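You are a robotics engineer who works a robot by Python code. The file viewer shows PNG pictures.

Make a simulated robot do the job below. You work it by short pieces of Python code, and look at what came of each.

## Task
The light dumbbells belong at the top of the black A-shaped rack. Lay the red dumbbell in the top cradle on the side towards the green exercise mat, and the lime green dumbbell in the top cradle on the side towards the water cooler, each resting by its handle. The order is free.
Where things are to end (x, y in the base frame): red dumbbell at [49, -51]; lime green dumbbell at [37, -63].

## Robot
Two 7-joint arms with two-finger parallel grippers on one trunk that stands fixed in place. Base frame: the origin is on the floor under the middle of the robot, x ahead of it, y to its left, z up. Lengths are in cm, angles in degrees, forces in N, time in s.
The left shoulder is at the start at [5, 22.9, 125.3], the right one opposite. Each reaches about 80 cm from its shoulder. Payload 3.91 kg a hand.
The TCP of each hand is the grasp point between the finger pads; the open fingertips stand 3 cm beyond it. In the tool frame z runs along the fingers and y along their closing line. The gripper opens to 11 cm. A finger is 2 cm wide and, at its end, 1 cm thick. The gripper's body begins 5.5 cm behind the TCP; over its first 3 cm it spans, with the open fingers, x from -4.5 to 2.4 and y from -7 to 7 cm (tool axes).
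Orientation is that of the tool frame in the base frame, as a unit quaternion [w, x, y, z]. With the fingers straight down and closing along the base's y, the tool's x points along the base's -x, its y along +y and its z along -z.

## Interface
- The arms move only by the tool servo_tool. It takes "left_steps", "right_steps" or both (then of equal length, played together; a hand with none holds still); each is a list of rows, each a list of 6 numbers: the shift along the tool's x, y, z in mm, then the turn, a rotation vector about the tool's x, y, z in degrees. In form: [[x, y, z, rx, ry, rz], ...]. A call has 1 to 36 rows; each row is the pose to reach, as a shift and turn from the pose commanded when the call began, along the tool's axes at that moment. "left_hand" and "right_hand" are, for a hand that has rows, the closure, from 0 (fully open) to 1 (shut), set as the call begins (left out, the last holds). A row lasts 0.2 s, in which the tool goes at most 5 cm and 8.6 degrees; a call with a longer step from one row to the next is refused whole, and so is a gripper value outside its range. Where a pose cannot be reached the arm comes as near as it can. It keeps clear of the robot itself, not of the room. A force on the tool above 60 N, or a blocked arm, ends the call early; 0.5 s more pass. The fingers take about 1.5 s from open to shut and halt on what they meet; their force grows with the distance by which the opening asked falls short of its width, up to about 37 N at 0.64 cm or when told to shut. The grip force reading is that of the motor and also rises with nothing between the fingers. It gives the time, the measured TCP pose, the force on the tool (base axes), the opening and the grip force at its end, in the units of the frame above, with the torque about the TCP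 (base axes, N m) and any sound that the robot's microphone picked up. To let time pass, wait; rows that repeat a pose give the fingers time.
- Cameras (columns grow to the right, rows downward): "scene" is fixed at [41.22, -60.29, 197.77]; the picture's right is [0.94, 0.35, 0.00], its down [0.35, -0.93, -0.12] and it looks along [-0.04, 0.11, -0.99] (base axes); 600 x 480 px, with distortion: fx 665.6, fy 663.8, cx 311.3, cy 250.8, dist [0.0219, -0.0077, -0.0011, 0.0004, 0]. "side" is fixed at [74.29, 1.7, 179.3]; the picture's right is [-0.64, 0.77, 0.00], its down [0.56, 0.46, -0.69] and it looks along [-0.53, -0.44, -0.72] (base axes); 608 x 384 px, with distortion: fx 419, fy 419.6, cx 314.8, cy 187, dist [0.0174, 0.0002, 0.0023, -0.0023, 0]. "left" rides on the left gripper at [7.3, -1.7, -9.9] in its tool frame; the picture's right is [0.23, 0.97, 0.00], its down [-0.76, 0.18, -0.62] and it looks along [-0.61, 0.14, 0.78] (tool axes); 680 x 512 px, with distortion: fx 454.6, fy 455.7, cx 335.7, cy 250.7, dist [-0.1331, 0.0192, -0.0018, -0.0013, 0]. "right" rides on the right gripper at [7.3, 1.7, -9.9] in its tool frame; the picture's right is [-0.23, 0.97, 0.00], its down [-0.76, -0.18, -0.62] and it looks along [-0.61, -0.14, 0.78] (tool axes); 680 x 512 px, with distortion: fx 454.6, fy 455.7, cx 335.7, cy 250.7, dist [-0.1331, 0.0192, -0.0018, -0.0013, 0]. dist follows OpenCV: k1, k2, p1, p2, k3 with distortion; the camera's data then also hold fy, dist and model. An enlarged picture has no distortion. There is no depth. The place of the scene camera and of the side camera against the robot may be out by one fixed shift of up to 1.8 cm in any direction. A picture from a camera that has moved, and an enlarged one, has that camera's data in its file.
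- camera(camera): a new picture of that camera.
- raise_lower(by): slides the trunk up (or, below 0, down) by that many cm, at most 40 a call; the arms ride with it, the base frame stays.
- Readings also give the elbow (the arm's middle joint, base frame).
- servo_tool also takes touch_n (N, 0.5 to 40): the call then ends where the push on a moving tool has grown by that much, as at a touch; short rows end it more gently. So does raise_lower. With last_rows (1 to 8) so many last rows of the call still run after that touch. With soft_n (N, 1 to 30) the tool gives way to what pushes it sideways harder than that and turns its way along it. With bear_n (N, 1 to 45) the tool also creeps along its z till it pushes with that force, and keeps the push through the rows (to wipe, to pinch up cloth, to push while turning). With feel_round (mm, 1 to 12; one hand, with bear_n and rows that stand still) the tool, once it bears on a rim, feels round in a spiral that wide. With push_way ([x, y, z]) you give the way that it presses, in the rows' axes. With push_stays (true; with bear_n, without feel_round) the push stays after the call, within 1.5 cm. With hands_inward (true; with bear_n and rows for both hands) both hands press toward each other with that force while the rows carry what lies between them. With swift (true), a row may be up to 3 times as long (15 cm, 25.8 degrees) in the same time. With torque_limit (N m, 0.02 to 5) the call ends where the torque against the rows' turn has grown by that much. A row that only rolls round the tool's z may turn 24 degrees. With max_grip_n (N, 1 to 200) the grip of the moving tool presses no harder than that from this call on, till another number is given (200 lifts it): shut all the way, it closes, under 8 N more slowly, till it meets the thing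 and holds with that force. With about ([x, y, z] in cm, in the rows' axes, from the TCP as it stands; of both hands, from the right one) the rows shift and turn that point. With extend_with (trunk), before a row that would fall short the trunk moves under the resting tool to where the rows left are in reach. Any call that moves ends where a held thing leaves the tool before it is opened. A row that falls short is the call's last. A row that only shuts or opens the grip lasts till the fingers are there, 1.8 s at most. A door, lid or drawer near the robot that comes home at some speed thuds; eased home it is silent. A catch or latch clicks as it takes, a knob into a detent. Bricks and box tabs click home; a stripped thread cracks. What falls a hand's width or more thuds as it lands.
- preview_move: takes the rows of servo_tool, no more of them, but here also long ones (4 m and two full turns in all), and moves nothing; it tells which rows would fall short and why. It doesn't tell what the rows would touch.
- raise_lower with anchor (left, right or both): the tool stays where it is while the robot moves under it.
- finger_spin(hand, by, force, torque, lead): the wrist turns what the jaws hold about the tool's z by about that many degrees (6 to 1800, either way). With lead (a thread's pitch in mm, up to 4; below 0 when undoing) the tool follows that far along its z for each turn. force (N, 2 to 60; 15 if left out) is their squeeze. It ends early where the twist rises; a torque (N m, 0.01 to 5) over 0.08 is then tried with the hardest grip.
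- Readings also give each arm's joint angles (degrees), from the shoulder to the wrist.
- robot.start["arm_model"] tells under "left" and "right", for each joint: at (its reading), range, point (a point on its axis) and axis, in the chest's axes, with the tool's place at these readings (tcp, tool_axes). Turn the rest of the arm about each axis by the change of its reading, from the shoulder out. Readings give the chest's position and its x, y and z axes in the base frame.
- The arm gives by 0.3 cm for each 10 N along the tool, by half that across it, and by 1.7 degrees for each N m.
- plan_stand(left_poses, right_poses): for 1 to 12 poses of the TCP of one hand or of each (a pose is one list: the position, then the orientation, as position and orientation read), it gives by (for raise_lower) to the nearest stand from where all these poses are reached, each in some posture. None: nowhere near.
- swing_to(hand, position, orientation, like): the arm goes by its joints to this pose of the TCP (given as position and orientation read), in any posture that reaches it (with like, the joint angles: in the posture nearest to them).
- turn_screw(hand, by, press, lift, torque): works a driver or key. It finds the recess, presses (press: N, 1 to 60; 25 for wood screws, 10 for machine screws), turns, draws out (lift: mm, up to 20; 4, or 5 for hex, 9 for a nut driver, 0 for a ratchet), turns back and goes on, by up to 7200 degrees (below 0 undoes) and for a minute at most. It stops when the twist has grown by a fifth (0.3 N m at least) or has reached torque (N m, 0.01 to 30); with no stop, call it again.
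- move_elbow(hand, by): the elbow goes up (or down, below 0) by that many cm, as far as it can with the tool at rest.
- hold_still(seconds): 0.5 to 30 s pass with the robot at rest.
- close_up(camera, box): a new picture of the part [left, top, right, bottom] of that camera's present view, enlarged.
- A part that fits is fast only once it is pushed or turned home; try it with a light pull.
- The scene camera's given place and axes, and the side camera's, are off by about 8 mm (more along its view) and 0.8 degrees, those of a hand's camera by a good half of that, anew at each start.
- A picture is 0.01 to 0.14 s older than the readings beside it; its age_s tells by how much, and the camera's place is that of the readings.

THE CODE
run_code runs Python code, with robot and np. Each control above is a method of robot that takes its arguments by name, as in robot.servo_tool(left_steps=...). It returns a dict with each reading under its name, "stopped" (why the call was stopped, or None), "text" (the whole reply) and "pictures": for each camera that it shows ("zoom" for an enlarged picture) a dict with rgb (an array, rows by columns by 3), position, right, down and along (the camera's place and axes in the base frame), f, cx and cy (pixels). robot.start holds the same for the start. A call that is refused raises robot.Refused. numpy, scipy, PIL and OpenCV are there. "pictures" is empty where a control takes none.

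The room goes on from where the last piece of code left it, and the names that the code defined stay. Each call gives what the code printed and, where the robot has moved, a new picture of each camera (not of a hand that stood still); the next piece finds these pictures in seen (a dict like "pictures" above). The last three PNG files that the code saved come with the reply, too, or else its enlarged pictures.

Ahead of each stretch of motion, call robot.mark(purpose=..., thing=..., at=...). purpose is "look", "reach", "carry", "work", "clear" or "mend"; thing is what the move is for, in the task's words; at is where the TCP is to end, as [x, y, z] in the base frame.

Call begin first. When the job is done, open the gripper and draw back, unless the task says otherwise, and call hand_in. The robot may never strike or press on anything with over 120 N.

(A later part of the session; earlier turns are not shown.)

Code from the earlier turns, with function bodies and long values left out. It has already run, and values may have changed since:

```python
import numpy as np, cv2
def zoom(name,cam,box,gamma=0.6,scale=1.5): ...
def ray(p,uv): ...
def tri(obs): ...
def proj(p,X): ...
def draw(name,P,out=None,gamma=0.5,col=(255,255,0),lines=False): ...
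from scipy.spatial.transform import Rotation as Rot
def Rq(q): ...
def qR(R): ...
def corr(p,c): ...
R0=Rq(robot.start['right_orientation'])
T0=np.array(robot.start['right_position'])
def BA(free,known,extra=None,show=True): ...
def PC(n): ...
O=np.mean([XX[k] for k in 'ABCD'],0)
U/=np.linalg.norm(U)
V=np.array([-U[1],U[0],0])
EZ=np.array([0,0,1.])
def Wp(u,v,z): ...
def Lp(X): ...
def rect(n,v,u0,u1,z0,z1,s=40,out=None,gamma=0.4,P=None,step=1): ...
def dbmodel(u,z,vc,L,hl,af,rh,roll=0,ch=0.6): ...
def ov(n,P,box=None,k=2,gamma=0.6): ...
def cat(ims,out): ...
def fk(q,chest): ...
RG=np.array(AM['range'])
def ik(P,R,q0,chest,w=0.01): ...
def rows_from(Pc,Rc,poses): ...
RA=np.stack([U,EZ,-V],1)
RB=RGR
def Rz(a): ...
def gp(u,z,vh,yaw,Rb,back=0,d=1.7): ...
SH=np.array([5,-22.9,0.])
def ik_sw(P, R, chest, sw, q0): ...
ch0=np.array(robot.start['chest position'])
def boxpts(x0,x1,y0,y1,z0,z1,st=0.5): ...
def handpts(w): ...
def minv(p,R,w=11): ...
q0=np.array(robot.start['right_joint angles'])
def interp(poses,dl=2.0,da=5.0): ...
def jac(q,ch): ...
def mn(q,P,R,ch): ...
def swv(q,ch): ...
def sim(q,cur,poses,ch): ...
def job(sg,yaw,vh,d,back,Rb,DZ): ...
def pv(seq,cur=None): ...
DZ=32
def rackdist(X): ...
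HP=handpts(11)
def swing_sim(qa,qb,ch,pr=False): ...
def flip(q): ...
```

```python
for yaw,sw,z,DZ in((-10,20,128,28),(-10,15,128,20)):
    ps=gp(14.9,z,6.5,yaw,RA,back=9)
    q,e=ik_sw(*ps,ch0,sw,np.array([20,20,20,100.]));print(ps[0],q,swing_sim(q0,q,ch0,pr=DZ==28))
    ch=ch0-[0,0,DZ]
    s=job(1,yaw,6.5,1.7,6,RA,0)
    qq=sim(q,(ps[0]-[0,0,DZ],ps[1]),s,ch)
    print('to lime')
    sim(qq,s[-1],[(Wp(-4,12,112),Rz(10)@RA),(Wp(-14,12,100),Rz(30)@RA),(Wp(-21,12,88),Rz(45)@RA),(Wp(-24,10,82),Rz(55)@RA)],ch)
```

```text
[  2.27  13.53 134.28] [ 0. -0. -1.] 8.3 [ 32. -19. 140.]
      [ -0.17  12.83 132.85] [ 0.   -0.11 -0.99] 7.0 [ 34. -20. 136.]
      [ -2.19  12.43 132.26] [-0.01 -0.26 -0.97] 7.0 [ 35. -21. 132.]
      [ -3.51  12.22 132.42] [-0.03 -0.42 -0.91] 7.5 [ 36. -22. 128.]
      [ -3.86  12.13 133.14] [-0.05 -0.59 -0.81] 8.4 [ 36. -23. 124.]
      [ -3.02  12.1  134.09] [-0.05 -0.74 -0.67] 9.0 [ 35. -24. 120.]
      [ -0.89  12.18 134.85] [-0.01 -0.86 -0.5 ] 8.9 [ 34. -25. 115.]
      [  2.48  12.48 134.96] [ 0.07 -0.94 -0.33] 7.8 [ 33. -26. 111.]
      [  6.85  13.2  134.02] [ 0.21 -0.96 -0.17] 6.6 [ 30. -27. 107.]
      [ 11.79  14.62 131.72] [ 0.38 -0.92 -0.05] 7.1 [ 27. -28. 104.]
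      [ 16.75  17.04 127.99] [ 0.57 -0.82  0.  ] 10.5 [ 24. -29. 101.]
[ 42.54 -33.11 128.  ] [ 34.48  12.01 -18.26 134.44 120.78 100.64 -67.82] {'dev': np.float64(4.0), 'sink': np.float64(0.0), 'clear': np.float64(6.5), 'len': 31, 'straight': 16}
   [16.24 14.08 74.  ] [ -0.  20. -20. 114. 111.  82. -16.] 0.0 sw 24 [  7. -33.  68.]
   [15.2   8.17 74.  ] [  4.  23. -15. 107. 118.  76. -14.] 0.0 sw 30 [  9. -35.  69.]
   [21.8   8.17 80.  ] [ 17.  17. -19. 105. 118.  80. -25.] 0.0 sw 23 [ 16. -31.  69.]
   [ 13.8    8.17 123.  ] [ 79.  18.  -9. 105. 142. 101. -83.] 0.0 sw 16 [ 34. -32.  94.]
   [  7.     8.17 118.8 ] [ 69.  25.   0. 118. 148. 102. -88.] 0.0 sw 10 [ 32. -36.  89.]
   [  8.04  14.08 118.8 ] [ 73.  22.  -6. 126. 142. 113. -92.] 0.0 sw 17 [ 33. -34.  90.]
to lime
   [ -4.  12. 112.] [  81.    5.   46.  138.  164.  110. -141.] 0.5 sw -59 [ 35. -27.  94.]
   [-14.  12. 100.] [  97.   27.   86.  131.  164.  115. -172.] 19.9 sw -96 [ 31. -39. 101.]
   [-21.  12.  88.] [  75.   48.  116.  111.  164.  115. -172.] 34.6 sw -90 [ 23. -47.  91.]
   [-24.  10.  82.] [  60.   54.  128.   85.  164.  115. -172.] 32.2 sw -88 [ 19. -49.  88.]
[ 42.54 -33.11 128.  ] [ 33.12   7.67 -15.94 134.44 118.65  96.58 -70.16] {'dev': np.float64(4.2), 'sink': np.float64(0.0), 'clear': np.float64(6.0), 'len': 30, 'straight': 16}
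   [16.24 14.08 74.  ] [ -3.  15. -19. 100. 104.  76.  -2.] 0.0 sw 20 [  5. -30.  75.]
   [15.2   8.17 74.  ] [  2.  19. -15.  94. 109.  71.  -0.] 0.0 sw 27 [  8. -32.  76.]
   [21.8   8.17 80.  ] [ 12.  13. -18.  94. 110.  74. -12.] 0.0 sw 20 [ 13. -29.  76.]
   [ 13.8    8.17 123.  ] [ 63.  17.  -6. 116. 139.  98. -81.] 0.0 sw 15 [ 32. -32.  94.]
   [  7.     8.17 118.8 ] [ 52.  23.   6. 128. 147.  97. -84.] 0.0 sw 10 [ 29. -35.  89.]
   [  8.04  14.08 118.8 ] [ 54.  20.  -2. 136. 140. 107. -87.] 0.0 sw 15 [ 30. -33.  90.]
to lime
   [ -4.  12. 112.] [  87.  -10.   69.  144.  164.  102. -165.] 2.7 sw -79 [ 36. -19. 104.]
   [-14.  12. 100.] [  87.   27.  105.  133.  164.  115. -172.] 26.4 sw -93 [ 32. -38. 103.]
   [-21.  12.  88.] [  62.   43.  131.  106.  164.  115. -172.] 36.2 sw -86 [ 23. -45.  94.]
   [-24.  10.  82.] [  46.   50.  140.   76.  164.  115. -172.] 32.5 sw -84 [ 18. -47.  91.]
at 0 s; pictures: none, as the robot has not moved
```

```python
ch=ch0-[0,0,28];qa=np.array([73,22,-6,126,142,113,-92.])
res=[]
for u,v,yaw in((-18,15,20),(-20,15,35),(-24,12,45),(-26,8,55),(-27,6,65),(-10,16,10),(-12,20,25)):
  for z in(76,90):
    for sw in(10,35,60):
        for nm,Rb,fl in(('A-',RA,1),('B+',RB,0)):
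            q,e=ik_sw(Wp(u,v,z),Rz(yaw)@Rb,ch,sw,np.array([0,20,50,100.]))
            if fl:q=flip(q)
            if (q<RG[:,0]).any() or (q>RG[:,1]).any(): continue
            r=swing_sim(qa,q,ch);res.append((r['clear'],u,v,z,yaw,sw,nm,q.round(0),{k:float(v) for k,v in r.items()}))
res.sort(key=lambda r:-r[0])
for r in res[:15]:print(*r[1:])
```

```text
-12 20 90 25 10 B+ [-10.   2.  94. 143. -98.  73.  58.] {'dev': 24.3, 'sink': 0.0, 'clear': 5.8, 'len': 92.0, 'straight': 36.0}
-10 16 76 10 10 B+ [ -14.  -18.   70.  131. -109.   38.   32.] {'dev': 20.1, 'sink': 0.0, 'clear': 5.7, 'len': 90.0, 'straight': 47.0}
-18 15 90 20 10 B+ [ -10.   12.   93.  130. -102.   69.   57.] {'dev': 23.9, 'sink': 0.0, 'clear': 5.6, 'len': 92.0, 'straight': 39.0}
-12 20 76 25 10 B+ [ -7. -16.  90. 127. -91.  69.  23.] {'dev': 19.7, 'sink': 0.0, 'clear': 5.6, 'len': 87.0, 'straight': 48.0}
-10 16 76 10 35 B+ [ -34.   -8.   54.  131. -117.   17.   52.] {'dev': 17.2, 'sink': 0.0, 'clear': 5.5, 'len': 89.0, 'straight': 47.0}
-12 20 90 25 35 B+ [-33.   2.  86. 143. -92.  49.  61.] {'dev': 21.3, 'sink': 0.0, 'clear': 5.4, 'len': 86.0, 'straight': 36.0}
-18 15 90 20 35 B+ [-33.  12.  86. 130. -94.  47.  60.] {'dev': 20.2, 'sink': 0.0, 'clear': 5.1, 'len': 86.0, 'straight': 39.0}
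-20 15 90 35 10 B+ [-12.  20.  98. 116. -85.  81.  47.] {'dev': 20.7, 'sink': 0.0, 'clear': 5.1, 'len': 83.0, 'straight': 40.0}
-12 20 76 25 35 B+ [-30. -13.  72. 127. -79.  46.  20.] {'dev': 15.6, 'sink': 0.0, 'clear': 5.1, 'len': 78.0, 'straight': 48.0}
-12 20 90 25 60 B+ [-56.   6.  78. 143. -84.  25.  59.] {'dev': 16.8, 'sink': 0.1, 'clear': 4.9, 'len': 77.0, 'straight': 36.0}
-18 15 76 20 10 B+ [ -8.  -4.  90. 116. -93.  64.  25.] {'dev': 18.8, 'sink': 0.0, 'clear': 4.8, 'len': 87.0, 'straight': 50.0}
-18 15 76 20 35 B+ [-29.  -1.  75. 116. -79.  42.  23.] {'dev': 14.4, 'sink': 0.0, 'clear': 4.7, 'len': 79.0, 'straight': 50.0}
-12 20 76 25 60 B+ [-50.  -3.  58. 127. -56.  25.   5.] {'dev': 10.0, 'sink': 0.0, 'clear': 4.5, 'len': 67.0, 'straight': 48.0}
-18 15 90 20 60 B+ [-56.  15.  80. 130. -84.  24.  60.] {'dev': 15.3, 'sink': 0.6, 'clear': 4.4, 'len': 77.0, 'straight': 39.0}
-20 15 90 35 35 B+ [-35.  19.  91. 116. -71.  60.  43.] {'dev': 16.9, 'sink': 0.0, 'clear': 4.1, 'len': 76.0, 'straight': 40.0}
at 0 s; pictures: none, as the robot has not moved
```

```python
YR=-10
pre_red=gp(14.85,73.84,6.5,YR,RA,back=6)
ps=gp(14.9,128,6.5,YR,RA,back=9)
robot.mark(purpose='reach',thing='red dumbbell',at=[float(x) for x in gp(14.85,73.84,6.5,YR,RA)[0]])
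r=robot.swing_to(hand='right',position=[float(x) for x in ps[0]],orientation=[float(x) for x in qR(ps[1])],like=[34.5,12,-18.3,134.4,120.8,100.6,-67.8])
print(r['text'])
def meas(r): return np.array(r['right_position']),Rq(r['right_orientation'])
print(Lp(meas(r)[0]),rackdist(HP@meas(r)[1].T+meas(r)[0]-[0,0,28]))
for DZ in(20,25,30): print(DZ,pv(job(1,YR,6.5,1.7,6,RA,DZ),meas(r)))
```

```text
Traceback (most recent call last):
  File "code21", line 5, in <module>
    r=robot.swing_to(hand='right',position=[float(x) for x in ps[0]],orientation=[float(x) for x in qR(ps[1])],like=[34.5,12,-18.3,134.4,120.8,100.6,-67.8])
Refused: it found no way there; nothing moved
at 0 s; pictures: scene, side
```

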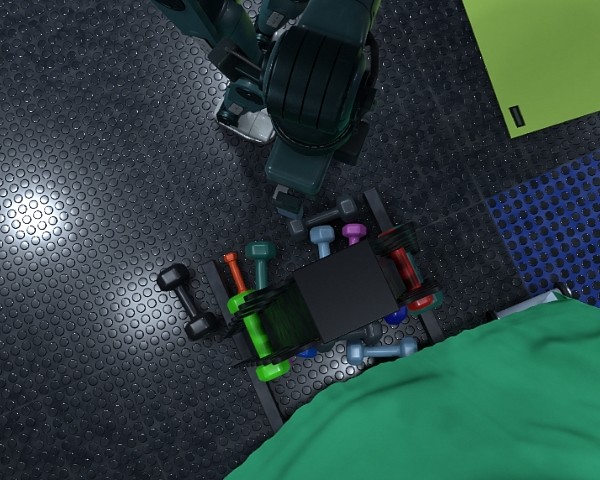

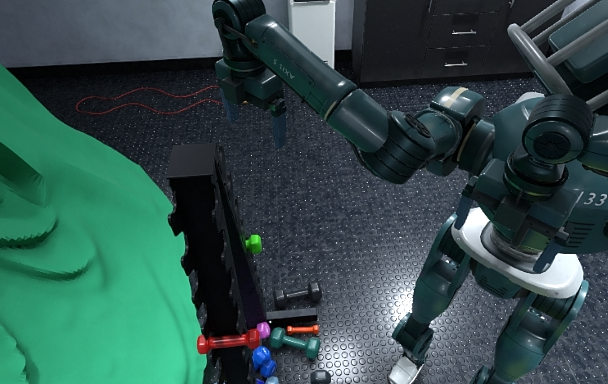

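```python
for u,v,z,yaw,sw in((13,14,128,-10,20),(13,14,131,-10,20),(11,14,131,-10,20),(11,14,131,-15,15),(16,14,122,-10,25),(16,14,131,-10,20),(10,13,133,-15,15)):
    ps=(Wp(u,v,z),Rz(yaw)@RA)
    q,e=ik_sw(*ps,ch0,sw,np.array([20,20,20,100.]));print(u,v,z,yaw,sw,'wrist',ps[0]-19*ps[1][:,2],q.round(1),{k:float(v) for k,v in swing_sim(q0,q,ch0).items()})
zoom('d6','side',[200,0,608,280],0.6)
```

```text
13 14 128 -10 20 wrist [ 31.11 -22.37 128.  ] [ 31.5  17.8  -9.2 136.5 130.2  97.5 -67.4] {'dev': 7.2, 'sink': 0.0, 'clear': 4.0, 'len': 32.0, 'straight': 12.0}
13 14 131 -10 20 wrist [ 31.11 -22.37 131.  ] [ 38.3  17.6  -9.3 135.5 131.5 100.5 -72.1] {'dev': 5.0, 'sink': 0.0, 'clear': 5.7, 'len': 31.0, 'straight': 11.0}
11 14 131 -10 20 wrist [ 29.7  -23.78 131.  ] [ 36.8  19.7  -6.1 138.3 134.5 101.  -73.2] {'dev': 6.2, 'sink': 0.2, 'clear': 5.5, 'len': 31.0, 'straight': 9.0}
11 14 131 -15 15 wrist [ 31.1  -22.89 131.  ] [ 37.4  13.8  -6.1 135.6 125.5  97.9 -75.7] {'dev': 5.7, 'sink': 0.0, 'clear': 5.4, 'len': 28.0, 'straight': 9.0}
16 14 122 -10 25 wrist [ 33.23 -20.24 122.  ] [ 23.6  20.4 -16.6 131.8 125.6  96.  -52.7] {'dev': 7.9, 'sink': 0.0, 'clear': 1.7, 'len': 36.0, 'straight': 18.0}
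16 14 131 -10 20 wrist [ 33.23 -20.24 131.  ] [ 40.5  14.6 -13.3 130.9 127.6  99.8 -70.1] {'dev': 3.6, 'sink': 0.0, 'clear': 6.0, 'len': 31.0, 'straight': 14.0}
10 13 133 -15 15 wrist [ 31.1  -24.31 133.  ] [ 41.4  15.8  -3.8 134.4 129.2  99.  -78.1] {'dev': 5.0, 'sink': 1.8, 'clear': 5.8, 'len': 28.0, 'straight': 8.0}
d6 {'f': 575.9, 'cx': 181.7, 'cy': 256.6, 'rgb': (384, 608, 3)}
at 0 s; pictures: d6.png
```

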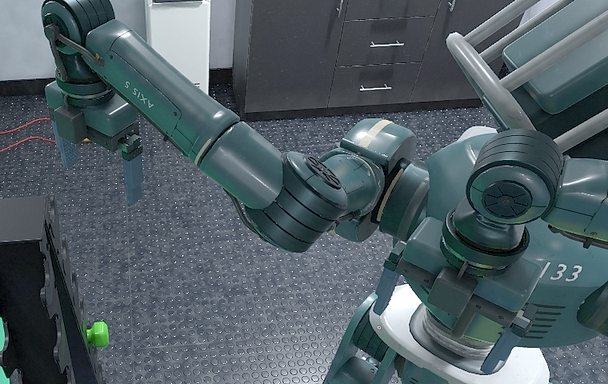

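```python
ps=(Wp(13.5,14,133),Rz(YR)@RA)
q,e=ik_sw(*ps,ch0,20,np.array([20,20,20,100.]));print(q,swing_sim(q0,q,ch0))
robot.mark(purpose='reach',thing='red dumbbell',at=[float(x) for x in gp(14.85,73.84,6.5,YR,RA)[0]])
def meas(r): return np.array(r['right_position']),Rq(r['right_orientation'])
r=robot.swing_to(hand='right',position=[float(x) for x in ps[0]],orientation=[float(x) for x in qR(ps[1])],like=[float(x) for x in q])
print(r['text'])
print(Lp(meas(r)[0]),rackdist(HP@meas(r)[1].T+meas(r)[0]-[0,0,28]))
for DZ in(20,25,30): print(DZ,pv(job(1,YR,6.5,1.7,6,RA,DZ),meas(r)))
```

```text
[ 43.19  16.91 -10.05 133.74 131.55 102.18 -74.63] {'dev': np.float64(3.5), 'sink': np.float64(0.8), 'clear': np.float64(6.7), 'len': 30, 'straight': 11}
Traceback (most recent call last):
  File "code23", line 5, in <module>
    r=robot.swing_to(hand='right',position=[float(x) for x in ps[0]],orientation=[float(x) for x in qR(ps[1])],like=[float(x) for x in q])
Refused: it found no way there; nothing moved
at 0 s; pictures: scene, side
```

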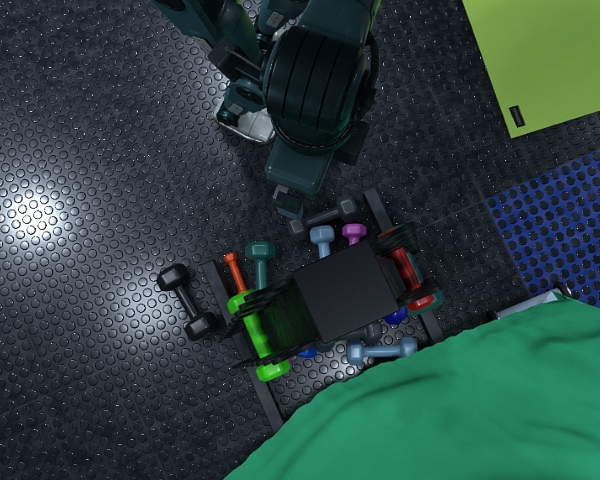

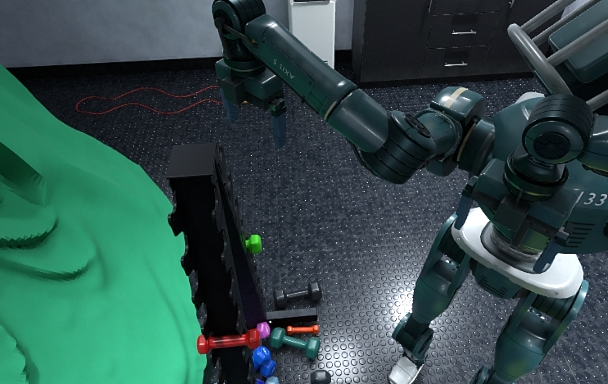

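```python
for p_ in (ps,gp(14.9,128,6.5,YR,RA,back=9),gp(14.9,102,6.5,YR,RA,back=6)):
    print(robot.plan_stand(right_poses=[[float(x) for x in list(p_[0])+qR(p_[1])]])['text'])
print(robot.plan_stand(right_poses=[[float(x) for x in list(p_[0])+qR(p_[1])] for p_ in job(1,YR,6.5,1.7,6,RA,0)])['text'])
path=[fk(q0+(q-q0)*s,ch0)[:2] for s in np.linspace(0,1,11)[1:]]
qq=sim(q0,(T0,R0),path+job(1,YR,6.5,1.7,6,RA,28),ch0)
print(pv(path+job(1,YR,6.5,1.7,6,RA,28)))
s=job(1,0,6.5,1.7,6,RA,30);s2=interp([(T0,R0),s[0]],3,7)
qq=sim(q0,(T0,R0),s2[1::2],ch0)
```

```text
by: 0.0
by: 0.0
by: 0.0
by: -20.0
   [ -0.18  12.58 132.83] [117. -11.  71.  92.  62. 106.  79.] 0.0 sw -94 [ 32. -19. 140.]
   [ -2.39  11.89 132.19] [117. -12.  71.  96.  63.  97.  65.] 0.0 sw -94 [ 32. -18. 140.]
   [ -4.11  11.42 132.36] [116. -15.  70. 101.  64.  87.  50.] 0.0 sw -93 [ 32. -17. 139.]
   [ -5.03  11.11 133.2 ] [114. -19.  69. 106.  65.  77.  33.] 0.0 sw -92 [ 32. -14. 138.]
   [ -4.88  10.91 134.48] [110. -23.  66. 110.  67.  67.  15.] 0.9 sw -87 [ 32. -12. 136.]
   [ -3.46  10.83 135.83] [ 95. -23.  51. 115.  80.  70.  -9.] 0.5 sw -68 [ 34. -12. 129.]
   [ -0.69  10.94 136.8 ] [ 81. -23.  39. 120.  90.  70. -31.] 0.1 sw -53 [ 34. -12. 122.]
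   [  3.29  11.35 136.9 ] [ 69. -23.  28. 124.  99.  69. -53.] 0.0 sw -40 [ 32. -12. 116.]
   [  8.19  12.28 135.72] [ 56. -23.  19. 129. 108.  68. -75.] 0.0 sw -31 [ 30. -11. 111.]
   [ 13.49  14.   132.99] [ 43. -23.   9. 134. 117.  68. -97.] 0.0 sw -24 [ 26. -11. 106.]
   [ 16.24  14.08 102.  ] [ -4. -20.   9. 114.  88.  41. -24.] 0.0 sw -25 [  5. -12.  96.]
   [ 15.2    8.17 102.  ] [  4. -15.  16. 107.  96.  38. -27.] 0.0 sw -19 [  9. -15.  95.]
   [ 21.8    8.17 108.  ] [ 15. -20.  11. 105.  94.  44. -36.] 0.0 sw -24 [ 14. -13.  97.]
   [ 13.8    8.17 151.  ] [  81.  -13.   16.  105.  118.   76. -103.] 0.0 sw -24 [ 35. -17. 122.]
   [  7.     8.17 146.8 ] [  76.   -9.   22.  118.  127.   78. -114.] 0.0 sw -31 [ 35. -18. 120.]
   [  8.04  14.08 146.8 ] [  75.  -15.   15.  126.  120.   83. -117.] 0.0 sw -26 [ 35. -15. 120.]
right hand would fall short: row 5, 6, 7, 8, 9, 10, 11, 12, 13, 14, 15, 16 (row 5: the arm would meet the robot's body; short by 0.4 cm and 7.0 degrees; another posture of the arm reaches the last pose)
   [  3.35  13.39 131.71] [117. -12.  72.  95.  70. 112. 100.] 0.0 sw -95 [ 32. -18. 140.]
   [  4.51  13.47 128.94] [116. -15.  74. 105.  79. 110. 107.] 0.0 sw -97 [ 32. -17. 139.]
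   [  5.66  13.56 126.17] [114. -17.  77. 115.  89. 106. 112.] 0.0 sw -100 [ 32. -15. 138.]
   [  6.82  13.64 123.4 ] [113. -20.  82. 124. 101. 102. 117.] 0.0 sw -102 [ 32. -14. 137.]
   [  7.97  13.72 120.63] [111. -23.  89. 133. 115.  98. 121.] 0.4 sw -104 [ 32. -13. 136.]
   [  9.13  13.8  117.85] [113. -23. 101. 140. 132.  91. 123.] 2.8 sw -110 [ 32. -12. 136.]
   [ 10.28  13.88 115.08] [123. -23. 124. 144. 152.  81. 115.] 0.6 sw -125 [ 30. -12. 140.]
   [ 11.44  13.96 112.31] [126. -16. 143. 144. 164.  81. 105.] 7.2 sw -139 [ 30. -15. 142.]
   [ 12.59  14.04 109.54] [130.   9. 147. 143. 164.  89.  81.] 9.8 sw -158 [ 29. -29. 143.]
   [ 13.75  14.12 106.77] [170. 123. 147. 135. 142.  87. -14.] 11.3 sw 68 [  4. -48. 107.]
   [ 14.9  14.2 104. ] [170. 140. 147. 125. 125.  87. -10.] 11.3 sw 46 [  2. -42. 101.]
at 0 s; pictures: scene, side
```

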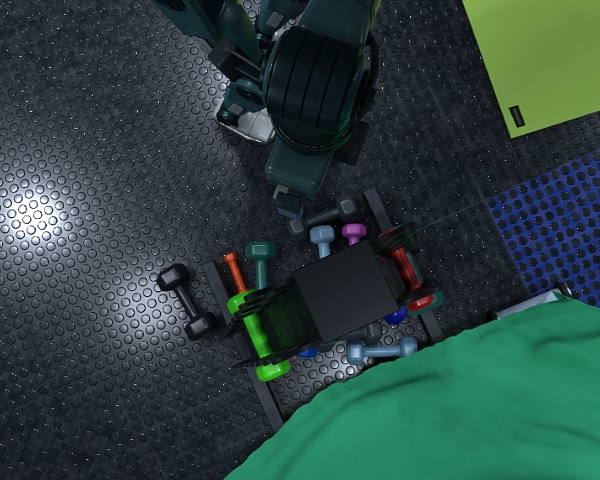

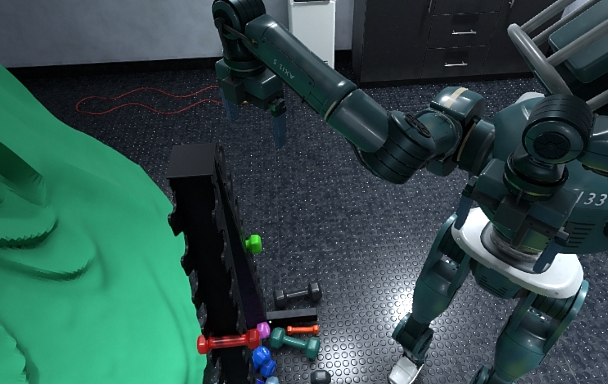

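```python
from scipy import ndimage as ndi
PU,PZ=2.05,11.22
hook=[(-2.4,2.7),(-2.2,1.9),(-1.6,0.8),(-0.8,0.15),(0,0),(0.9,0.15),(1.7,0.7),(2.6,1.7),(3.4,2.08),(4.0,1.7),(4.32,0.8),(4.25,-0.3),(4.22,-2.9),(1.3,-5.2),(0.3,-6.4),(-0.2,-7.5)]
prof=[(0.7,123.3),(4.45,123.3),(5.32,122.4),(4.6,121.2)]
for k in range(9): prof+=[(6.7+PU*k+a,117.3-PZ*k+b) for a,b in hook]
prof+=[(0.7+(123.3-prof[-1][1])*PU/PZ,prof[-1][1])];prof=np.array(prof)
S_=20
def sdf(polys):
    m=np.zeros((160*S_,60*S_),np.uint8)
    for p in polys: cv2.fillPoly(m,[np.round(np.array(p)*S_).astype(np.int32)],1)
    return (ndi.distance_transform_edt(1-m)-ndi.distance_transform_edt(m))/S_
D1=sdf([prof]);D2=sdf([[(0,123.25),(4.65,123.25),(4.65,123.65),(0,123.65)],[(0.7,123.3),(1.1,123.3),(1.1+100*PU/PZ,23.3),(0.7+100*PU/PZ,23.3)]])
def fine(X):
    u=np.abs((X-O)@U);v=np.abs((X-O)@V);c=[X[:,2]*S_,u*S_];out=[]
    for D,dv in((D1,np.abs(v-4.03)-.35),(D2,v-4.36)):
        d=np.stack([ndi.map_coordinates(D,c,order=1,mode='nearest'),dv],1)
        out.append(np.linalg.norm(np.maximum(d,0),axis=1)+np.minimum(d.max(1),0))
    return np.minimum(*out)
def hclear(ps,w):
    H=handpts(w);d=fine(H@ps[1].T+ps[0]);f=H[:,2]>-5.4
    return round(float(d[f].min()),2),round(float(d[~f].min()),2)
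for yaw in(60,65,70):
    for v0 in(-0.6,-0.2,0.2):
        for d in(1.0,1.4):
            print(yaw,v0,d,hclear(gp(-14.9,73.95,v0,yaw,RB,d=d),7),hclear(gp(-6.7,118.85,v0,yaw,RB,d=d),5))
```

```text
60 -0.6 1.0 (0.46, 0.36) (0.42, 0.36)
60 -0.6 1.4 (0.42, 0.72) (0.39, 0.72)
60 -0.2 1.0 (0.09, 0.49) (0.09, 0.49)
60 -0.2 1.4 (0.14, 0.89) (0.14, 0.89)
60 0.2 1.0 (-0.09, 0.7) (-0.14, 0.7)
60 0.2 1.4 (-0.17, 1.1) (-0.22, 1.1)
65 -0.6 1.0 (0.91, 0.54) (0.9, 0.54)
65 -0.6 1.4 (0.93, 0.92) (0.9, 0.92)
65 -0.2 1.0 (0.54, 0.67) (0.52, 0.67)
65 -0.2 1.4 (0.54, 1.07) (0.53, 1.07)
65 0.2 1.0 (0.28, 0.85) (0.24, 0.85)
65 0.2 1.4 (0.22, 1.24) (0.18, 1.24)
70 -0.6 1.0 (1.37, 0.79) (0.9, 0.79)
70 -0.6 1.4 (1.39, 1.18) (0.9, 1.18)
70 -0.2 1.0 (1.03, 0.9) (0.9, 0.9)
70 -0.2 1.4 (1.02, 1.3) (0.9, 1.3)
70 0.2 1.0 (0.65, 1.03) (0.64, 1.03)
70 0.2 1.4 (0.68, 1.43) (0.65, 1.43)
at 0 s; pictures: none, as the robot has not moved
```

```python
def elbow_down(q,ps,ch,pr=True):
    q=q.copy()
    for i in range(200):
        p,R,J=jac(q,ch);n=np.linalg.svd(J)[2][-1]
        z0=fk(q,ch)[2][3][2];g=fk(q+n*.1,ch)[2][3][2]-z0
        qn=q-np.sign(g)*n*3
        if abs(g)<1e-3 or (qn<RG[:,0]).any() or (qn>RG[:,1]).any(): break
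        q,e=mn(qn,*ps,ch)
        if pr and i%15==0: print('      e',q.round(0),swv(q,ch),fk(q,ch)[2][3].round(0))
    print('      end',q.round(0),swv(q,ch),fk(q,ch)[2][3].round(0))
    return q
YL=67;DZ=31
for P1 in((Wp(-14,12,122),Rz(15)@RB),(Wp(-17,12,118),Rz(20)@RB)):
    path=interp([(T0,R0),P1],3,7);print(len(path),min(rackdist(HP@R.T+p) for p,R in path),pv(path))
    qq=sim(q0,(T0,R0),path[3::4]+[P1],ch0)
    qq=elbow_down(qq,P1,ch0)
    qq=sim(qq,P1,job(-1,YL,-.5,1.2,9,RB,DZ),ch0)
```

```text
15 4.693930156606954 every row is in reach
   [ -2.12  12.96 131.15] [115. -18.  68. 111.  74.  90.  68.] 0.0 sw -94 [ 32. -15. 139.]
   [ -6.44  12.61 127.82] [116. -18.  74. 132. 103.  76.  30.] 0.0 sw -104 [ 32. -15. 139.]
   [-10.76  12.26 124.5 ] [116.  -0.  87. 142. 142.  95. -13.] 0.0 sw -114 [ 33. -25. 139.]
   [-14.  12. 122.] [120.  22. 100. 136. 153. 115. -40.] 1.6 sw -124 [ 29. -36. 139.]
      end [120.  22. 100. 136. 153. 115. -40.] -124 [ 29. -36. 139.]
   [-24.29   3.49 105.  ] [138.  96. 147.  33.  62. 103. -37.] 0.0 sw 164 [  3. -54. 121.]
   [-16.    -0.03 105.  ] [141.  87. 147.  49.  63.  91. -44.] 0.0 sw 160 [  6. -54. 124.]
   [-22.6   -0.03 111.  ] [138.  85. 135.  36.  77. 104. -33.] 0.0 sw 177 [  7. -54. 125.]
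   [-14.6   -0.03 154.  ] [163.  45.  94.  29. 108. 105.  15.] 0.0 sw -164 [ 11. -46. 145.]
   [ -7.8   -0.03 149.8 ] [156.  30.  98.  59. 109. 106.  -2.] 0.0 sw -158 [ 16. -40. 149.]
   [-16.09   3.49 149.8 ] [165.  37.  89.  53. 105. 113.  -0.] 0.0 sw -163 [ 11. -43. 148.]
16 3.866757522331583 every row is in reach
   [ -2.6   12.99 130.36] [116. -17.  69. 111.  74.  90.  67.] 0.0 sw -96 [ 32. -15. 139.]
   [ -7.4   12.66 126.24] [117. -15.  76. 132. 103.  78.  28.] 0.0 sw -106 [ 32. -17. 139.]
   [-12.2   12.33 122.12] [118.   6.  89. 140. 137.  96. -16.] 0.0 sw -117 [ 32. -28. 140.]
   [-17.  12. 118.] [132.  38. 101. 127. 137. 115. -58.] 0.9 sw -138 [ 23. -43. 141.]
   [-17.  12. 118.] [134.  38. 101. 127. 136. 115. -59.] 0.1 sw -140 [ 22. -43. 141.]
      end [134.  38. 101. 127. 136. 115. -59.] -140 [ 22. -43. 141.]
   [-24.29   3.49 105.  ] [138.  96. 147.  33.  62. 103. -37.] 0.0 sw 164 [  3. -54. 121.]
   [-16.    -0.03 105.  ] [141.  87. 147.  49.  63.  91. -44.] 0.0 sw 160 [  6. -54. 124.]
   [-22.6   -0.03 111.  ] [138.  85. 135.  36.  77. 104. -33.] 0.0 sw 177 [  7. -54. 125.]
   [-14.6   -0.03 154.  ] [163.  45.  94.  29. 108. 105.  15.] 0.0 sw -164 [ 11. -46. 145.]
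   [ -7.8   -0.03 149.8 ] [156.  30.  98.  59. 109. 106.  -2.] 0.0 sw -158 [ 16. -40. 149.]
   [-16.09   3.49 149.8 ] [165.  37.  89.  53. 105. 113.  -0.] 0.0 sw -163 [ 11. -43. 148.]
at 0 s; pictures: scene, side
```

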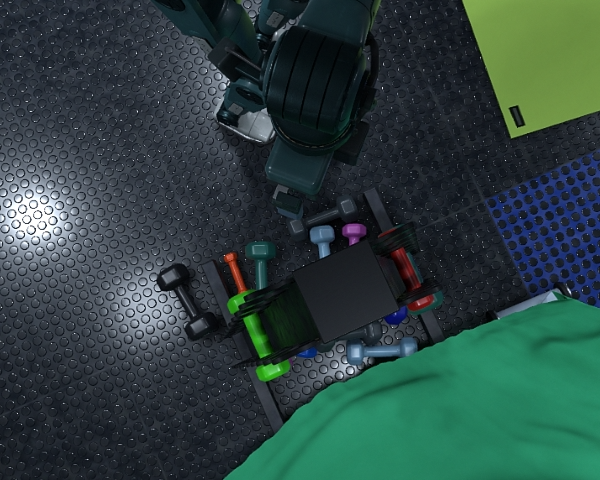

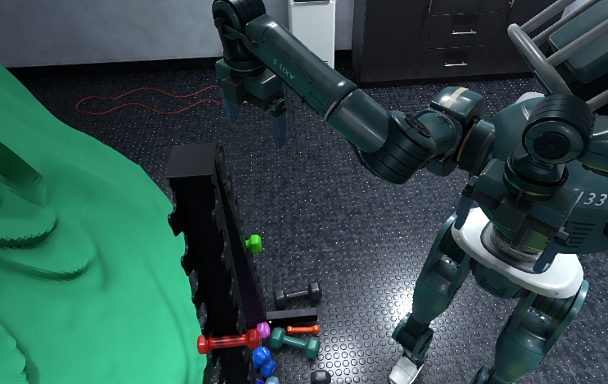

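```python
PRE=gp(-14.9,74+DZ,-.5,YL,RB,back=9,d=1.2)
ang=lambda a,b:np.degrees(Rot.from_matrix(a@b.T).magnitude())
print(ang(R0,PRE[1]),np.linalg.norm(PRE[0]-T0))
HPs=HP[::7]
cand=[]
rng=np.random.default_rng(0)
S=SH+ch0
for i in range(30000):
    p=Wp(rng.uniform(-24,-4),rng.uniform(4,15),rng.uniform(105,137))
    s=rng.uniform(.2,.8);R=Rot.from_rotvec(rng.normal(size=3)*.4).as_matrix()@Rot.from_rotvec(Rot.from_matrix(PRE[1]@R0.T).as_rotvec()*s).as_matrix()@R0
    Wr=p-19*R[:,2];d=np.linalg.norm(Wr-S);n=(Wr-S)/d
    if d<30 or d>60: continue
    j6=np.degrees(np.arccos(d/61.1)+np.arccos(n@R[:,2]))
    if j6>100: continue
    cand.append(((ang(R0,R)+ang(R,PRE[1]))/2+np.linalg.norm(p-T0)+np.linalg.norm(p-PRE[0]),p,R,j6))
cand.sort(key=lambda c:c[0]);good=[]
for c in cand:
    path=interp([(T0,R0),(c[1],c[2]),PRE],3,7);cl=min(rackdist(HPs@R.T+p) for p,R in path[:-4])
    if cl>4.5:
        good.append(c);print(round(c[0]),Lp(c[1]),c[2][:,2],c[2][:,0],round(c[3]),round(cl,1),round(ang(R0,c[2])),round(ang(c[2],PRE[1])))
    if len(good)>=6:break
for c in good[:3]:
    P1=(c[1],c[2]);path=interp([(T0,R0),P1],3,7);print(pv(path))
    qq=sim(q0,(T0,R0),path[2::3]+[P1],ch0)
    qq=elbow_down(qq,P1,ch0)
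    qq=sim(qq,P1,job(-1,YL,-.5,1.2,9,RB,DZ),ch0)
```

```text
133.53630050013896 40.83179273240075
122 [-16.48   6.08 123.14] [ 0.69 -0.68 -0.26] [-0.66 -0.73  0.16] 95 4.9 91 67
124 [-16.13   5.6  127.04] [ 0.63 -0.71 -0.3 ] [-0.71 -0.69  0.14] 98 4.9 86 72
124 [-23.31   7.84 119.47] [ 0.56 -0.77 -0.31] [-0.8  -0.42 -0.42] 92 4.8 73 85
124 [-20.34   5.51 123.49] [ 0.4  -0.8  -0.44] [-0.88 -0.47  0.06] 96 5.9 70 88
125 [-19.56   5.4  127.57] [ 0.58 -0.74 -0.34] [-0.79 -0.62 -0.  ] 99 5.7 79 76
127 [-21.27   6.09 122.49] [ 0.31 -0.87 -0.38] [-0.94 -0.33 -0.02] 90 5.7 70 95
every row is in reach
   [ -2.11  11.64 131.86] [115. -14.  69. 101.  68.  94.  74.] 0.0 sw -92 [ 32. -17. 139.]
   [ -6.42   9.97 129.25] [113. -15.  71. 115.  84.  76.  50.] 0.0 sw -96 [ 33. -16. 138.]
   [-10.73   8.31 126.63] [113. -10.  78. 127. 113.  69.  16.] 0.0 sw -103 [ 33. -19. 137.]
   [-15.04   6.64 124.01] [109.   4.  86. 130. 144.  82. -15.] 0.0 sw -106 [ 34. -27. 136.]
   [-16.48   6.08 123.14] [108.  10.  90. 128. 153.  89. -23.] 0.0 sw -107 [ 34. -30. 135.]
      e [106.  10.  89. 128. 154.  90. -22.] -105 [ 34. -30. 134.]
      end [ 87.  11.  83. 128. 164.  97.  -3.] -84 [ 35. -31. 124.]
   [-24.29   3.49 105.  ] [138.  96. 147.  33.  62. 103. -37.] 0.0 sw 164 [  3. -54. 121.]
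   [-16.    -0.03 105.  ] [141.  87. 147.  49.  63.  91. -44.] 0.0 sw 160 [  6. -54. 124.]
   [-22.6   -0.03 111.  ] [138.  85. 135.  36.  77. 104. -33.] 0.0 sw 177 [  7. -54. 125.]
   [-14.6   -0.03 154.  ] [163.  45.  94.  29. 108. 105.  15.] 0.0 sw -164 [ 11. -46. 145.]
   [ -7.8   -0.03 149.8 ] [156.  30.  98.  59. 109. 106.  -2.] 0.0 sw -158 [ 16. -40. 149.]
   [-16.09   3.49 149.8 ] [165.  37.  89.  53. 105. 113.  -0.] 0.0 sw -163 [ 11. -43. 148.]
every row is in reach
   [ -2.03  11.53 132.76] [116. -13.  68.  98.  67.  96.  76.] 0.0 sw -92 [ 32. -17. 139.]
   [ -6.26   9.75 131.04] [114. -15.  69. 111.  80.  78.  55.] 0.0 sw -95 [ 32. -17. 138.]
   [-10.49   7.97 129.33] [115. -12.  74. 122. 104.  67.  25.] 0.0 sw -102 [ 33. -18. 138.]
   [-14.72   6.19 127.61] [113.  -1.  81. 127. 134.  74.  -7.] 0.0 sw -107 [ 33. -24. 138.]
   [-16.13   5.6  127.04] [113.   4.  84. 127. 143.  80. -16.] 0.0 sw -108 [ 33. -27. 137.]
      e [111.   5.  83. 127. 144.  81. -14.] -106 [ 34. -27. 136.]
      e [ 83.  11.  71. 127. 157.  96.  12.] -74 [ 35. -31. 122.]
      end [ 72.  15.  68. 127. 164.  99.  22.] -61 [ 33. -33. 117.]
   [-24.29   3.49 105.  ] [138.  96. 147.  33.  62. 103. -37.] 0.0 sw 164 [  3. -54. 121.]
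   [-16.    -0.03 105.  ] [141.  87. 147.  49.  63.  91. -44.] 0.0 sw 160 [  6. -54. 124.]
   [-22.6   -0.03 111.  ] [138.  85. 135.  36.  77. 104. -33.] 0.0 sw 177 [  7. -54. 125.]
   [-14.6   -0.03 154.  ] [163.  45.  94.  29. 108. 105.  15.] 0.0 sw -164 [ 11. -46. 145.]
   [ -7.8   -0.03 149.8 ] [156.  30.  98.  59. 109. 106.  -2.] 0.0 sw -158 [ 16. -40. 149.]
   [-16.09   3.49 149.8 ] [165.  37.  89.  53. 105. 113.  -0.] 0.0 sw -163 [ 11. -43. 148.]
every row is in reach
   [ -4.76  11.82 130.39] [115. -11.  69. 105.  72.  92.  77.] 0.0 sw -95 [ 33. -18. 139.]
   [-11.72  10.33 126.29] [114.  -7.  74. 121.  95.  75.  53.] 0.0 sw -102 [ 33. -21. 138.]
   [-18.67   8.83 122.2 ] [113.   6.  84. 129. 131.  75.  23.] 0.0 sw -109 [ 33. -28. 137.]
   [-23.31   7.84 119.47] [111.  20.  94. 126. 153.  84.   7.] 0.0 sw -113 [ 32. -35. 135.]
      e [109.  19.  93. 126. 154.  85.   9.] -110 [ 32. -35. 134.]
      end [ 87.  19.  89. 126. 163.  93.  29.] -86 [ 34. -35. 124.]
   [-24.29   3.49 105.  ] [138.  96. 147.  33.  62. 103. -37.] 0.0 sw 164 [  3. -54. 121.]
   [-16.    -0.03 105.  ] [141.  87. 147.  49.  63.  91. -44.] 0.0 sw 160 [  6. -54. 124.]
   [-22.6   -0.03 111.  ] [138.  85. 135.  36.  77. 104. -33.] 0.0 sw 177 [  7. -54. 125.]
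   [-14.6   -0.03 154.  ] [163.  45.  94.  29. 108. 105.  15.] 0.0 sw -164 [ 11. -46. 145.]
   [ -7.8   -0.03 149.8 ] [156.  30.  98.  59. 109. 106.  -2.] 0.0 sw -158 [ 16. -40. 149.]
   [-16.09   3.49 149.8 ] [165.  37.  89.  53. 105. 113.  -0.] 0.0 sw -163 [ 11. -43. 148.]
at 0 s; pictures: scene, side
```

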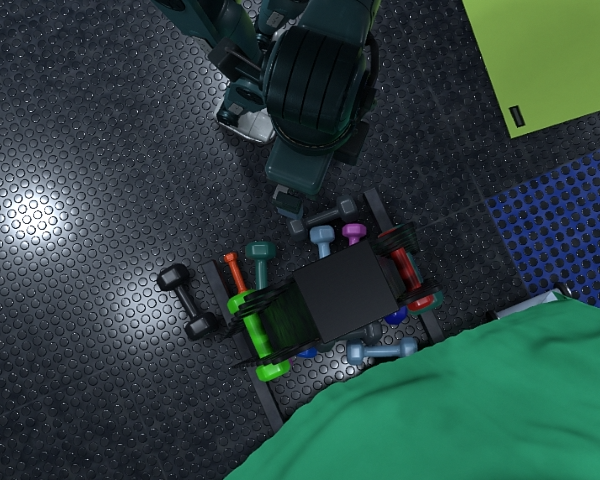

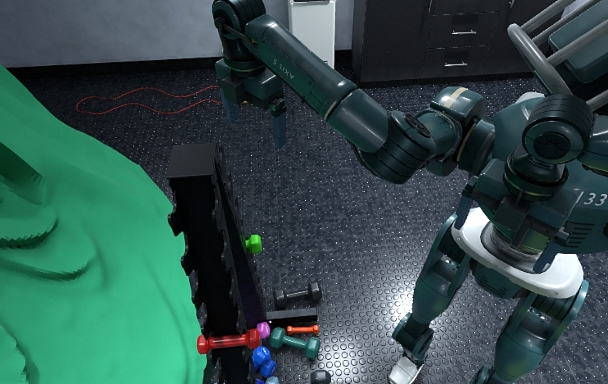

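```python
cands=[]
for u,v,z,yaw,sw in((16,15,130,0,15),(16,15,130,0,8),(16,15,130,-5,5),(16,15,130,0,0),(16,15,134,0,0),(14,14,134,-5,0),(18,14,134,0,0),(16,15,134,0,-10),(16,15,140,0,0)):
    ps=(Wp(u,v,z),Rz(yaw)@RA)
    q,e=ik_sw(*ps,ch0,sw,np.array([20,20,20,100.]));r_=swing_sim(q0,q,ch0);cands.append((ps,q,r_))
    print(u,v,z,yaw,sw,'wrist',ps[0]-19*ps[1][:,2],q.round(1),{k:float(v) for k,v in r_.items()})
```

```text
16 15 130 0 15 wrist [ 29.99 -21.67 130.  ] [ 35.1  12.3  -8.1 138.2 137.   94.7 -74.1] {'dev': 5.3, 'sink': 0.0, 'clear': 5.4, 'len': 32.0, 'straight': 14.0}
16 15 130 0 8 wrist [ 29.99 -21.67 130.  ] [ 34.3   5.9  -5.3 138.2 134.6  90.1 -78.9] {'dev': 5.5, 'sink': 0.0, 'clear': 4.8, 'len': 30.0, 'straight': 14.0}
16 15 130 -5 5 wrist [ 31.21 -20.55 130.  ] [ 34.8   1.8  -6.1 135.5 126.3  88.1 -79.1] {'dev': 5.0, 'sink': 0.0, 'clear': 4.7, 'len': 28.0, 'straight': 14.0}
16 15 130 0 0 wrist [ 29.99 -21.67 130.  ] [ 33.8  -1.4  -2.1 138.2 132.2  84.6 -84.1] {'dev': 5.8, 'sink': 0.0, 'clear': 4.0, 'len': 27.0, 'straight': 14.0}
16 15 134 0 0 wrist [ 29.99 -21.67 134.  ] [ 43.3  -1.8  -1.9 136.  132.5  89.6 -89.5] {'dev': 3.7, 'sink': 2.3, 'clear': 6.4, 'len': 26.0, 'straight': 14.0}
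14 14 134 -5 0 wrist [ 30.51 -22.67 134.  ] [ 43.4  -0.2  -0.2 135.  129.8  89.  -88.8] {'dev': 4.1, 'sink': 2.5, 'clear': 6.2, 'len': 25.0, 'straight': 12.0}
18 14 134 0 0 wrist [ 32.11 -20.96 134.  ] [ 43.8  -2.7  -2.8 131.7 131.1  87.1 -86.7] {'dev': 4.7, 'sink': 1.9, 'clear': 6.7, 'len': 27.0, 'straight': 16.0}
16 15 134 0 -10 wrist [ 29.99 -21.67 134.  ] [ 43.3 -10.9   2.2 136.  129.5  82.5 -95.7] {'dev': 4.3, 'sink': 2.5, 'clear': 5.7, 'len': 24.0, 'straight': 14.0}
16 15 140 0 0 wrist [ 29.99 -21.67 140.  ] [ 57.   -2.1  -1.4 130.7 132.3  95.2 -95.7] {'dev': 5.1, 'sink': 1.0, 'clear': 7.6, 'len': 25.0, 'straight': 15.0}
at 0 s; pictures: none, as the robot has not moved
```

```python
robot.mark(purpose='reach',thing='red dumbbell',at=[float(x) for x in gp(14.85,73.84,6.5,YR,RA)[0]])
r=None
for u,v,z,yaw,sw in((17,14.5,132,0,8),(14,14,134,-5,6),(18,14,134,0,0)):
    ps=(Wp(u,v,z),Rz(yaw)@RA)
    q,e=ik_sw(*ps,ch0,sw,np.array([20,20,20,100.]));r_=swing_sim(q0,q,ch0);print(u,v,z,yaw,sw,q,r_)
    if r_['clear']<5: continue
    try:
        r=robot.swing_to(hand='right',position=[float(x) for x in ps[0]],orientation=[float(x) for x in qR(ps[1])],like=[float(x) for x in q]);print(r['text']);break
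    except robot.Refused as e: print('refused',e)
```

```text
17 14.5 132 0 8 [ 39.48   5.23  -5.85 135.08 134.38  91.53 -80.47] {'dev': np.float64(4.3), 'sink': np.float64(0.3), 'clear': np.float64(6.0), 'len': 30, 'straight': 15}
refused it found no way there; nothing moved
14 14 134 -5 6 [ 43.57   5.28  -2.69 135.05 131.97  93.27 -85.16] {'dev': np.float64(3.7), 'sink': np.float64(2.3), 'clear': np.float64(6.3), 'len': 27, 'straight': 12}
refused it found no way there; nothing moved
18 14 134 0 0 [ 43.81  -2.67  -2.79 131.72 131.13  87.1  -86.69] {'dev': np.float64(4.7), 'sink': np.float64(1.9), 'clear': np.float64(6.7), 'len': 27, 'straight': 16}
refused it found no way there; nothing moved
at 0 s; pictures: scene, side
```

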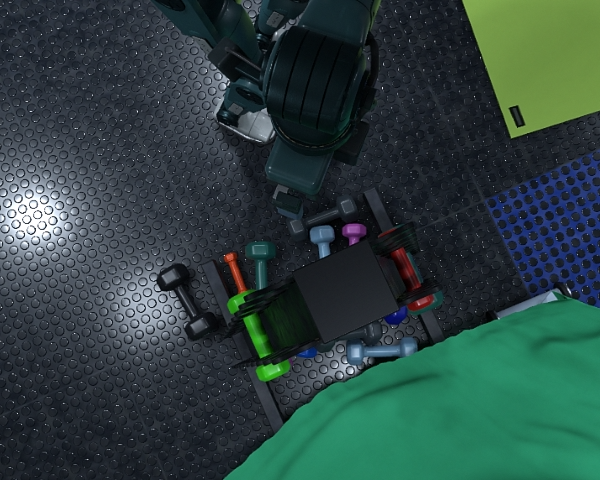

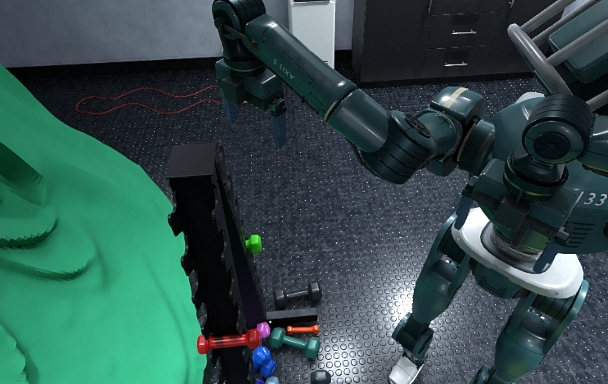

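```python
DZ=31;ch=ch0-[0,0,DZ]
def spline(keys,n):
    # smooth path through (position, rotation) keys, eased at both ends
    from scipy.interpolate import PchipInterpolator
    P=np.array([k[0] for k in keys]);Rv=np.array([Rot.from_matrix(k[1]@keys[0][1].T).as_rotvec() for k in keys])
    t=np.r_[0,np.cumsum(np.maximum(np.linalg.norm(np.diff(P,axis=0),axis=1)/4,np.degrees(np.linalg.norm(np.diff(Rv,axis=0),axis=1))/7))];t/=t[-1]
    Lc=np.array([Lp(p) for p in P]);f=PchipInterpolator(t,np.c_[Lc,Rv])
    w=np.minimum(1,np.minimum(np.arange(1,n+1),np.arange(n,0,-1))/3.);s=np.cumsum(w)/w.sum()
    return [(Wp(*x[:3]),Rot.from_rotvec(x[3:]).as_matrix()@keys[0][1]) for x in f(np.minimum(s,1))]
PRE=gp(-14.9,75+DZ,-.5,YL,RB,back=9,d=1.2)
rv=Rot.from_matrix(PRE[1]@R0.T).as_rotvec();Rs=lambda s:Rot.from_rotvec(rv*s).as_matrix()@R0
path1=spline([(T0,R0),(Wp(-16,9.5,124),Rs(.55)),PRE],22)
print(min(rackdist(HP@R.T+p) for p,R in path1),hclear((PRE[0]-[0,0,DZ],PRE[1]),7))
J=job(-1,YL,-.5,1.2,9,RB,DZ)[1:]
print(pv(path1+J))
qq=sim(q0,(T0,R0),path1[1::2]+J,ch0)
cur=(J[-1][0]-[0,0,DZ],J[-1][1])
for M in([(Wp(-17,11,119),Rz(25)@RB),(Wp(-12,14,119),Rz(5)@RB)],[(Wp(-16,12,119),Rz(10)@RB)],[(Wp(-16,10,112),Rz(25)@RB),(Wp(-9,11.5,107),Rz(-5)@RB)]):
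    print('transition')
    q2=sim(qq,cur,M,ch);q2=elbow_down(q2,M[-1],ch,False)
    q2=sim(q2,M[-1],[(Wp(2,13,106),Rz(-10)@RB)]+job(1,YR,6.5,1.7,6,RB,0),ch)
```

```text
4.181092829840481 (1.84, 9.68)
every row is in reach
   [  0.17  13.12 134.03] [119. -10.  70.  91.  63. 109.  85.] 0.0 sw -95 [ 32. -19. 141.]
   [ -3.69  12.62 132.75] [122.  -9.  71. 100.  68. 100.  69.] 0.0 sw -102 [ 31. -20. 142.]
   [ -7.27  11.99 131.01] [126.  -5.  74. 107.  75.  93.  52.] 0.0 sw -111 [ 30. -22. 144.]
   [-10.54  11.24 128.92] [131.   1.  77. 111.  83.  90.  33.] 0.0 sw -120 [ 28. -25. 146.]
   [-13.46  10.4  126.55] [136.  10.  81. 113.  91.  89.  13.] 0.0 sw -129 [ 26. -30. 147.]
   [-16.    9.5 124. ] [141.  20.  85. 110.  96.  92.  -5.] 0.0 sw -137 [ 23. -35. 147.]
   [-18.26   8.46 121.  ] [144.  33.  88. 104.  98.  97. -20.] 0.0 sw -143 [ 19. -41. 146.]
   [-20.32   7.23 117.32] [147.  46.  92.  94.  98. 102. -32.] 0.0 sw -148 [ 16. -47. 142.]
   [-22.13   5.82 113.09] [147.  61.  98.  78.  95. 106. -40.] 0.0 sw -154 [ 12. -51. 136.]
   [-23.65   4.29 108.44] [146.  78. 110.  55.  88. 107. -43.] 0.0 sw -166 [  8. -54. 129.]
   [-24.29   3.49 106.  ] [151.  92. 124.  36.  72. 106. -39.] 0.0 sw 175 [  5. -54. 122.]
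   [-16.    -0.03 105.  ] [158.  88. 132.  49.  61.  90. -43.] 0.0 sw 158 [  6. -54. 124.]
   [-22.6   -0.03 111.  ] [154.  86. 124.  36.  73. 102. -33.] 0.0 sw 172 [  6. -54. 125.]
   [-14.6   -0.03 154.  ] [167.  45. 101.  29.  98. 102.  14.] 0.0 sw -174 [ 10. -46. 145.]
   [ -7.8   -0.03 149.8 ] [163.  31. 104.  59.  99. 100.  -3.] 0.0 sw -169 [ 13. -40. 149.]
   [-16.09   3.49 149.8 ] [170.  37.  95.  53.  97. 108.  -1.] 0.1 sw -172 [  9. -43. 148.]
transition
   [-17.  11. 119.] [165.   3.  79. 105. 106.  86. -14.] 0.0 sw -161 [ 12. -26. 124.]
   [-12.  14. 119.] [153. -19.  76. 123. 115.  68.  -8.] 0.0 sw -145 [ 18. -15. 121.]
      end [104.  17.  36. 123. 151. 115.  33.] -75 [ 33. -33. 103.]
   [  2.  13. 106.] [ 60. -12.  27. 142. 137.  80.  58.] 0.0 sw -34 [ 32. -17.  80.]
   [16.24 14.08 74.  ] [ -2. -23.  10. 118.  92.  40. 148.] 0.0 sw -27 [  6. -11.  65.]
   [15.2   8.17 74.  ] [  6. -17.  17. 111. 101.  38. 143.] 0.0 sw -21 [ 10. -14.  65.]
   [21.8   8.17 80.  ] [ 18. -21.  12. 108.  97.  44. 136.] 0.0 sw -25 [ 16. -12.  67.]
   [ 13.8    8.17 123.  ] [ 87. -12.  17. 100. 116.  77.  77.] 0.0 sw -24 [ 35. -17.  94.]
   [  7.     8.17 118.8 ] [ 82.  -9.  22. 114. 125.  78.  65.] 0.0 sw -32 [ 36. -18.  92.]
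   [  8.04  14.08 118.8 ] [ 81. -15.  16. 121. 118.  84.  63.] 0.0 sw -26 [ 35. -15.  92.]
transition
   [-16.  12. 119.] [159.  -8.  77. 115. 113.  73. -12.] 0.0 sw -154 [ 16. -20. 123.]
      end [113.  20.  43. 115. 153. 115.  25.] -88 [ 31. -35. 107.]
   [  2.  13. 106.] [ 65. -20.  32. 142. 136.  74.  51.] 0.0 sw -44 [ 32. -13.  83.]
   [16.24 14.08 74.  ] [ -2. -23.  10. 118.  92.  40. 148.] 0.0 sw -27 [  6. -11.  65.]
   [15.2   8.17 74.  ] [  6. -17.  17. 111. 101.  38. 143.] 0.0 sw -21 [ 10. -14.  65.]
   [21.8   8.17 80.  ] [ 18. -21.  12. 108.  97.  44. 136.] 0.0 sw -25 [ 16. -12.  67.]
   [ 13.8    8.17 123.  ] [ 87. -12.  17. 100. 116.  77.  77.] 0.0 sw -24 [ 35. -17.  94.]
   [  7.     8.17 118.8 ] [ 82.  -9.  22. 114. 125.  78.  65.] 0.0 sw -32 [ 36. -18.  92.]
   [  8.04  14.08 118.8 ] [ 81. -15.  16. 121. 118.  84.  63.] 0.0 sw -26 [ 35. -15.  92.]
transition
   [-16.  10. 112.] [164.   6.  84. 114. 110.  85. -27.] 0.0 sw -161 [ 13. -28. 124.]
   [ -9.   11.5 107. ] [145. -21.  94. 140. 147.  59. -30.] 0.0 sw -136 [ 22. -14. 118.]
      end [ 70.  11.  46. 140. 163. 100.  46.] -48 [ 34. -30.  85.]
   [  2.  13. 106.] [ 58.  -7.  24. 142. 138.  84.  62.] 0.0 sw -28 [ 32. -20.  79.]
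   [16.24 14.08 74.  ] [ -2. -23.  10. 118.  92.  40. 148.] 0.0 sw -27 [  6. -11.  65.]
   [15.2   8.17 74.  ] [  6. -17.  17. 111. 101.  38. 143.] 0.0 sw -21 [ 10. -14.  65.]
   [21.8   8.17 80.  ] [ 18. -21.  12. 108.  97.  44. 136.] 0.0 sw -25 [ 16. -12.  67.]
   [ 13.8    8.17 123.  ] [ 87. -12.  17. 100. 116.  77.  77.] 0.0 sw -24 [ 35. -17.  94.]
   [  7.     8.17 118.8 ] [ 82.  -9.  22. 114. 125.  78.  65.] 0.0 sw -32 [ 36. -18.  92.]
   [  8.04  14.08 118.8 ] [ 81. -15.  16. 121. 118.  84.  63.] 0.0 sw -26 [ 35. -15.  92.]
at 0 s; pictures: scene, side
```

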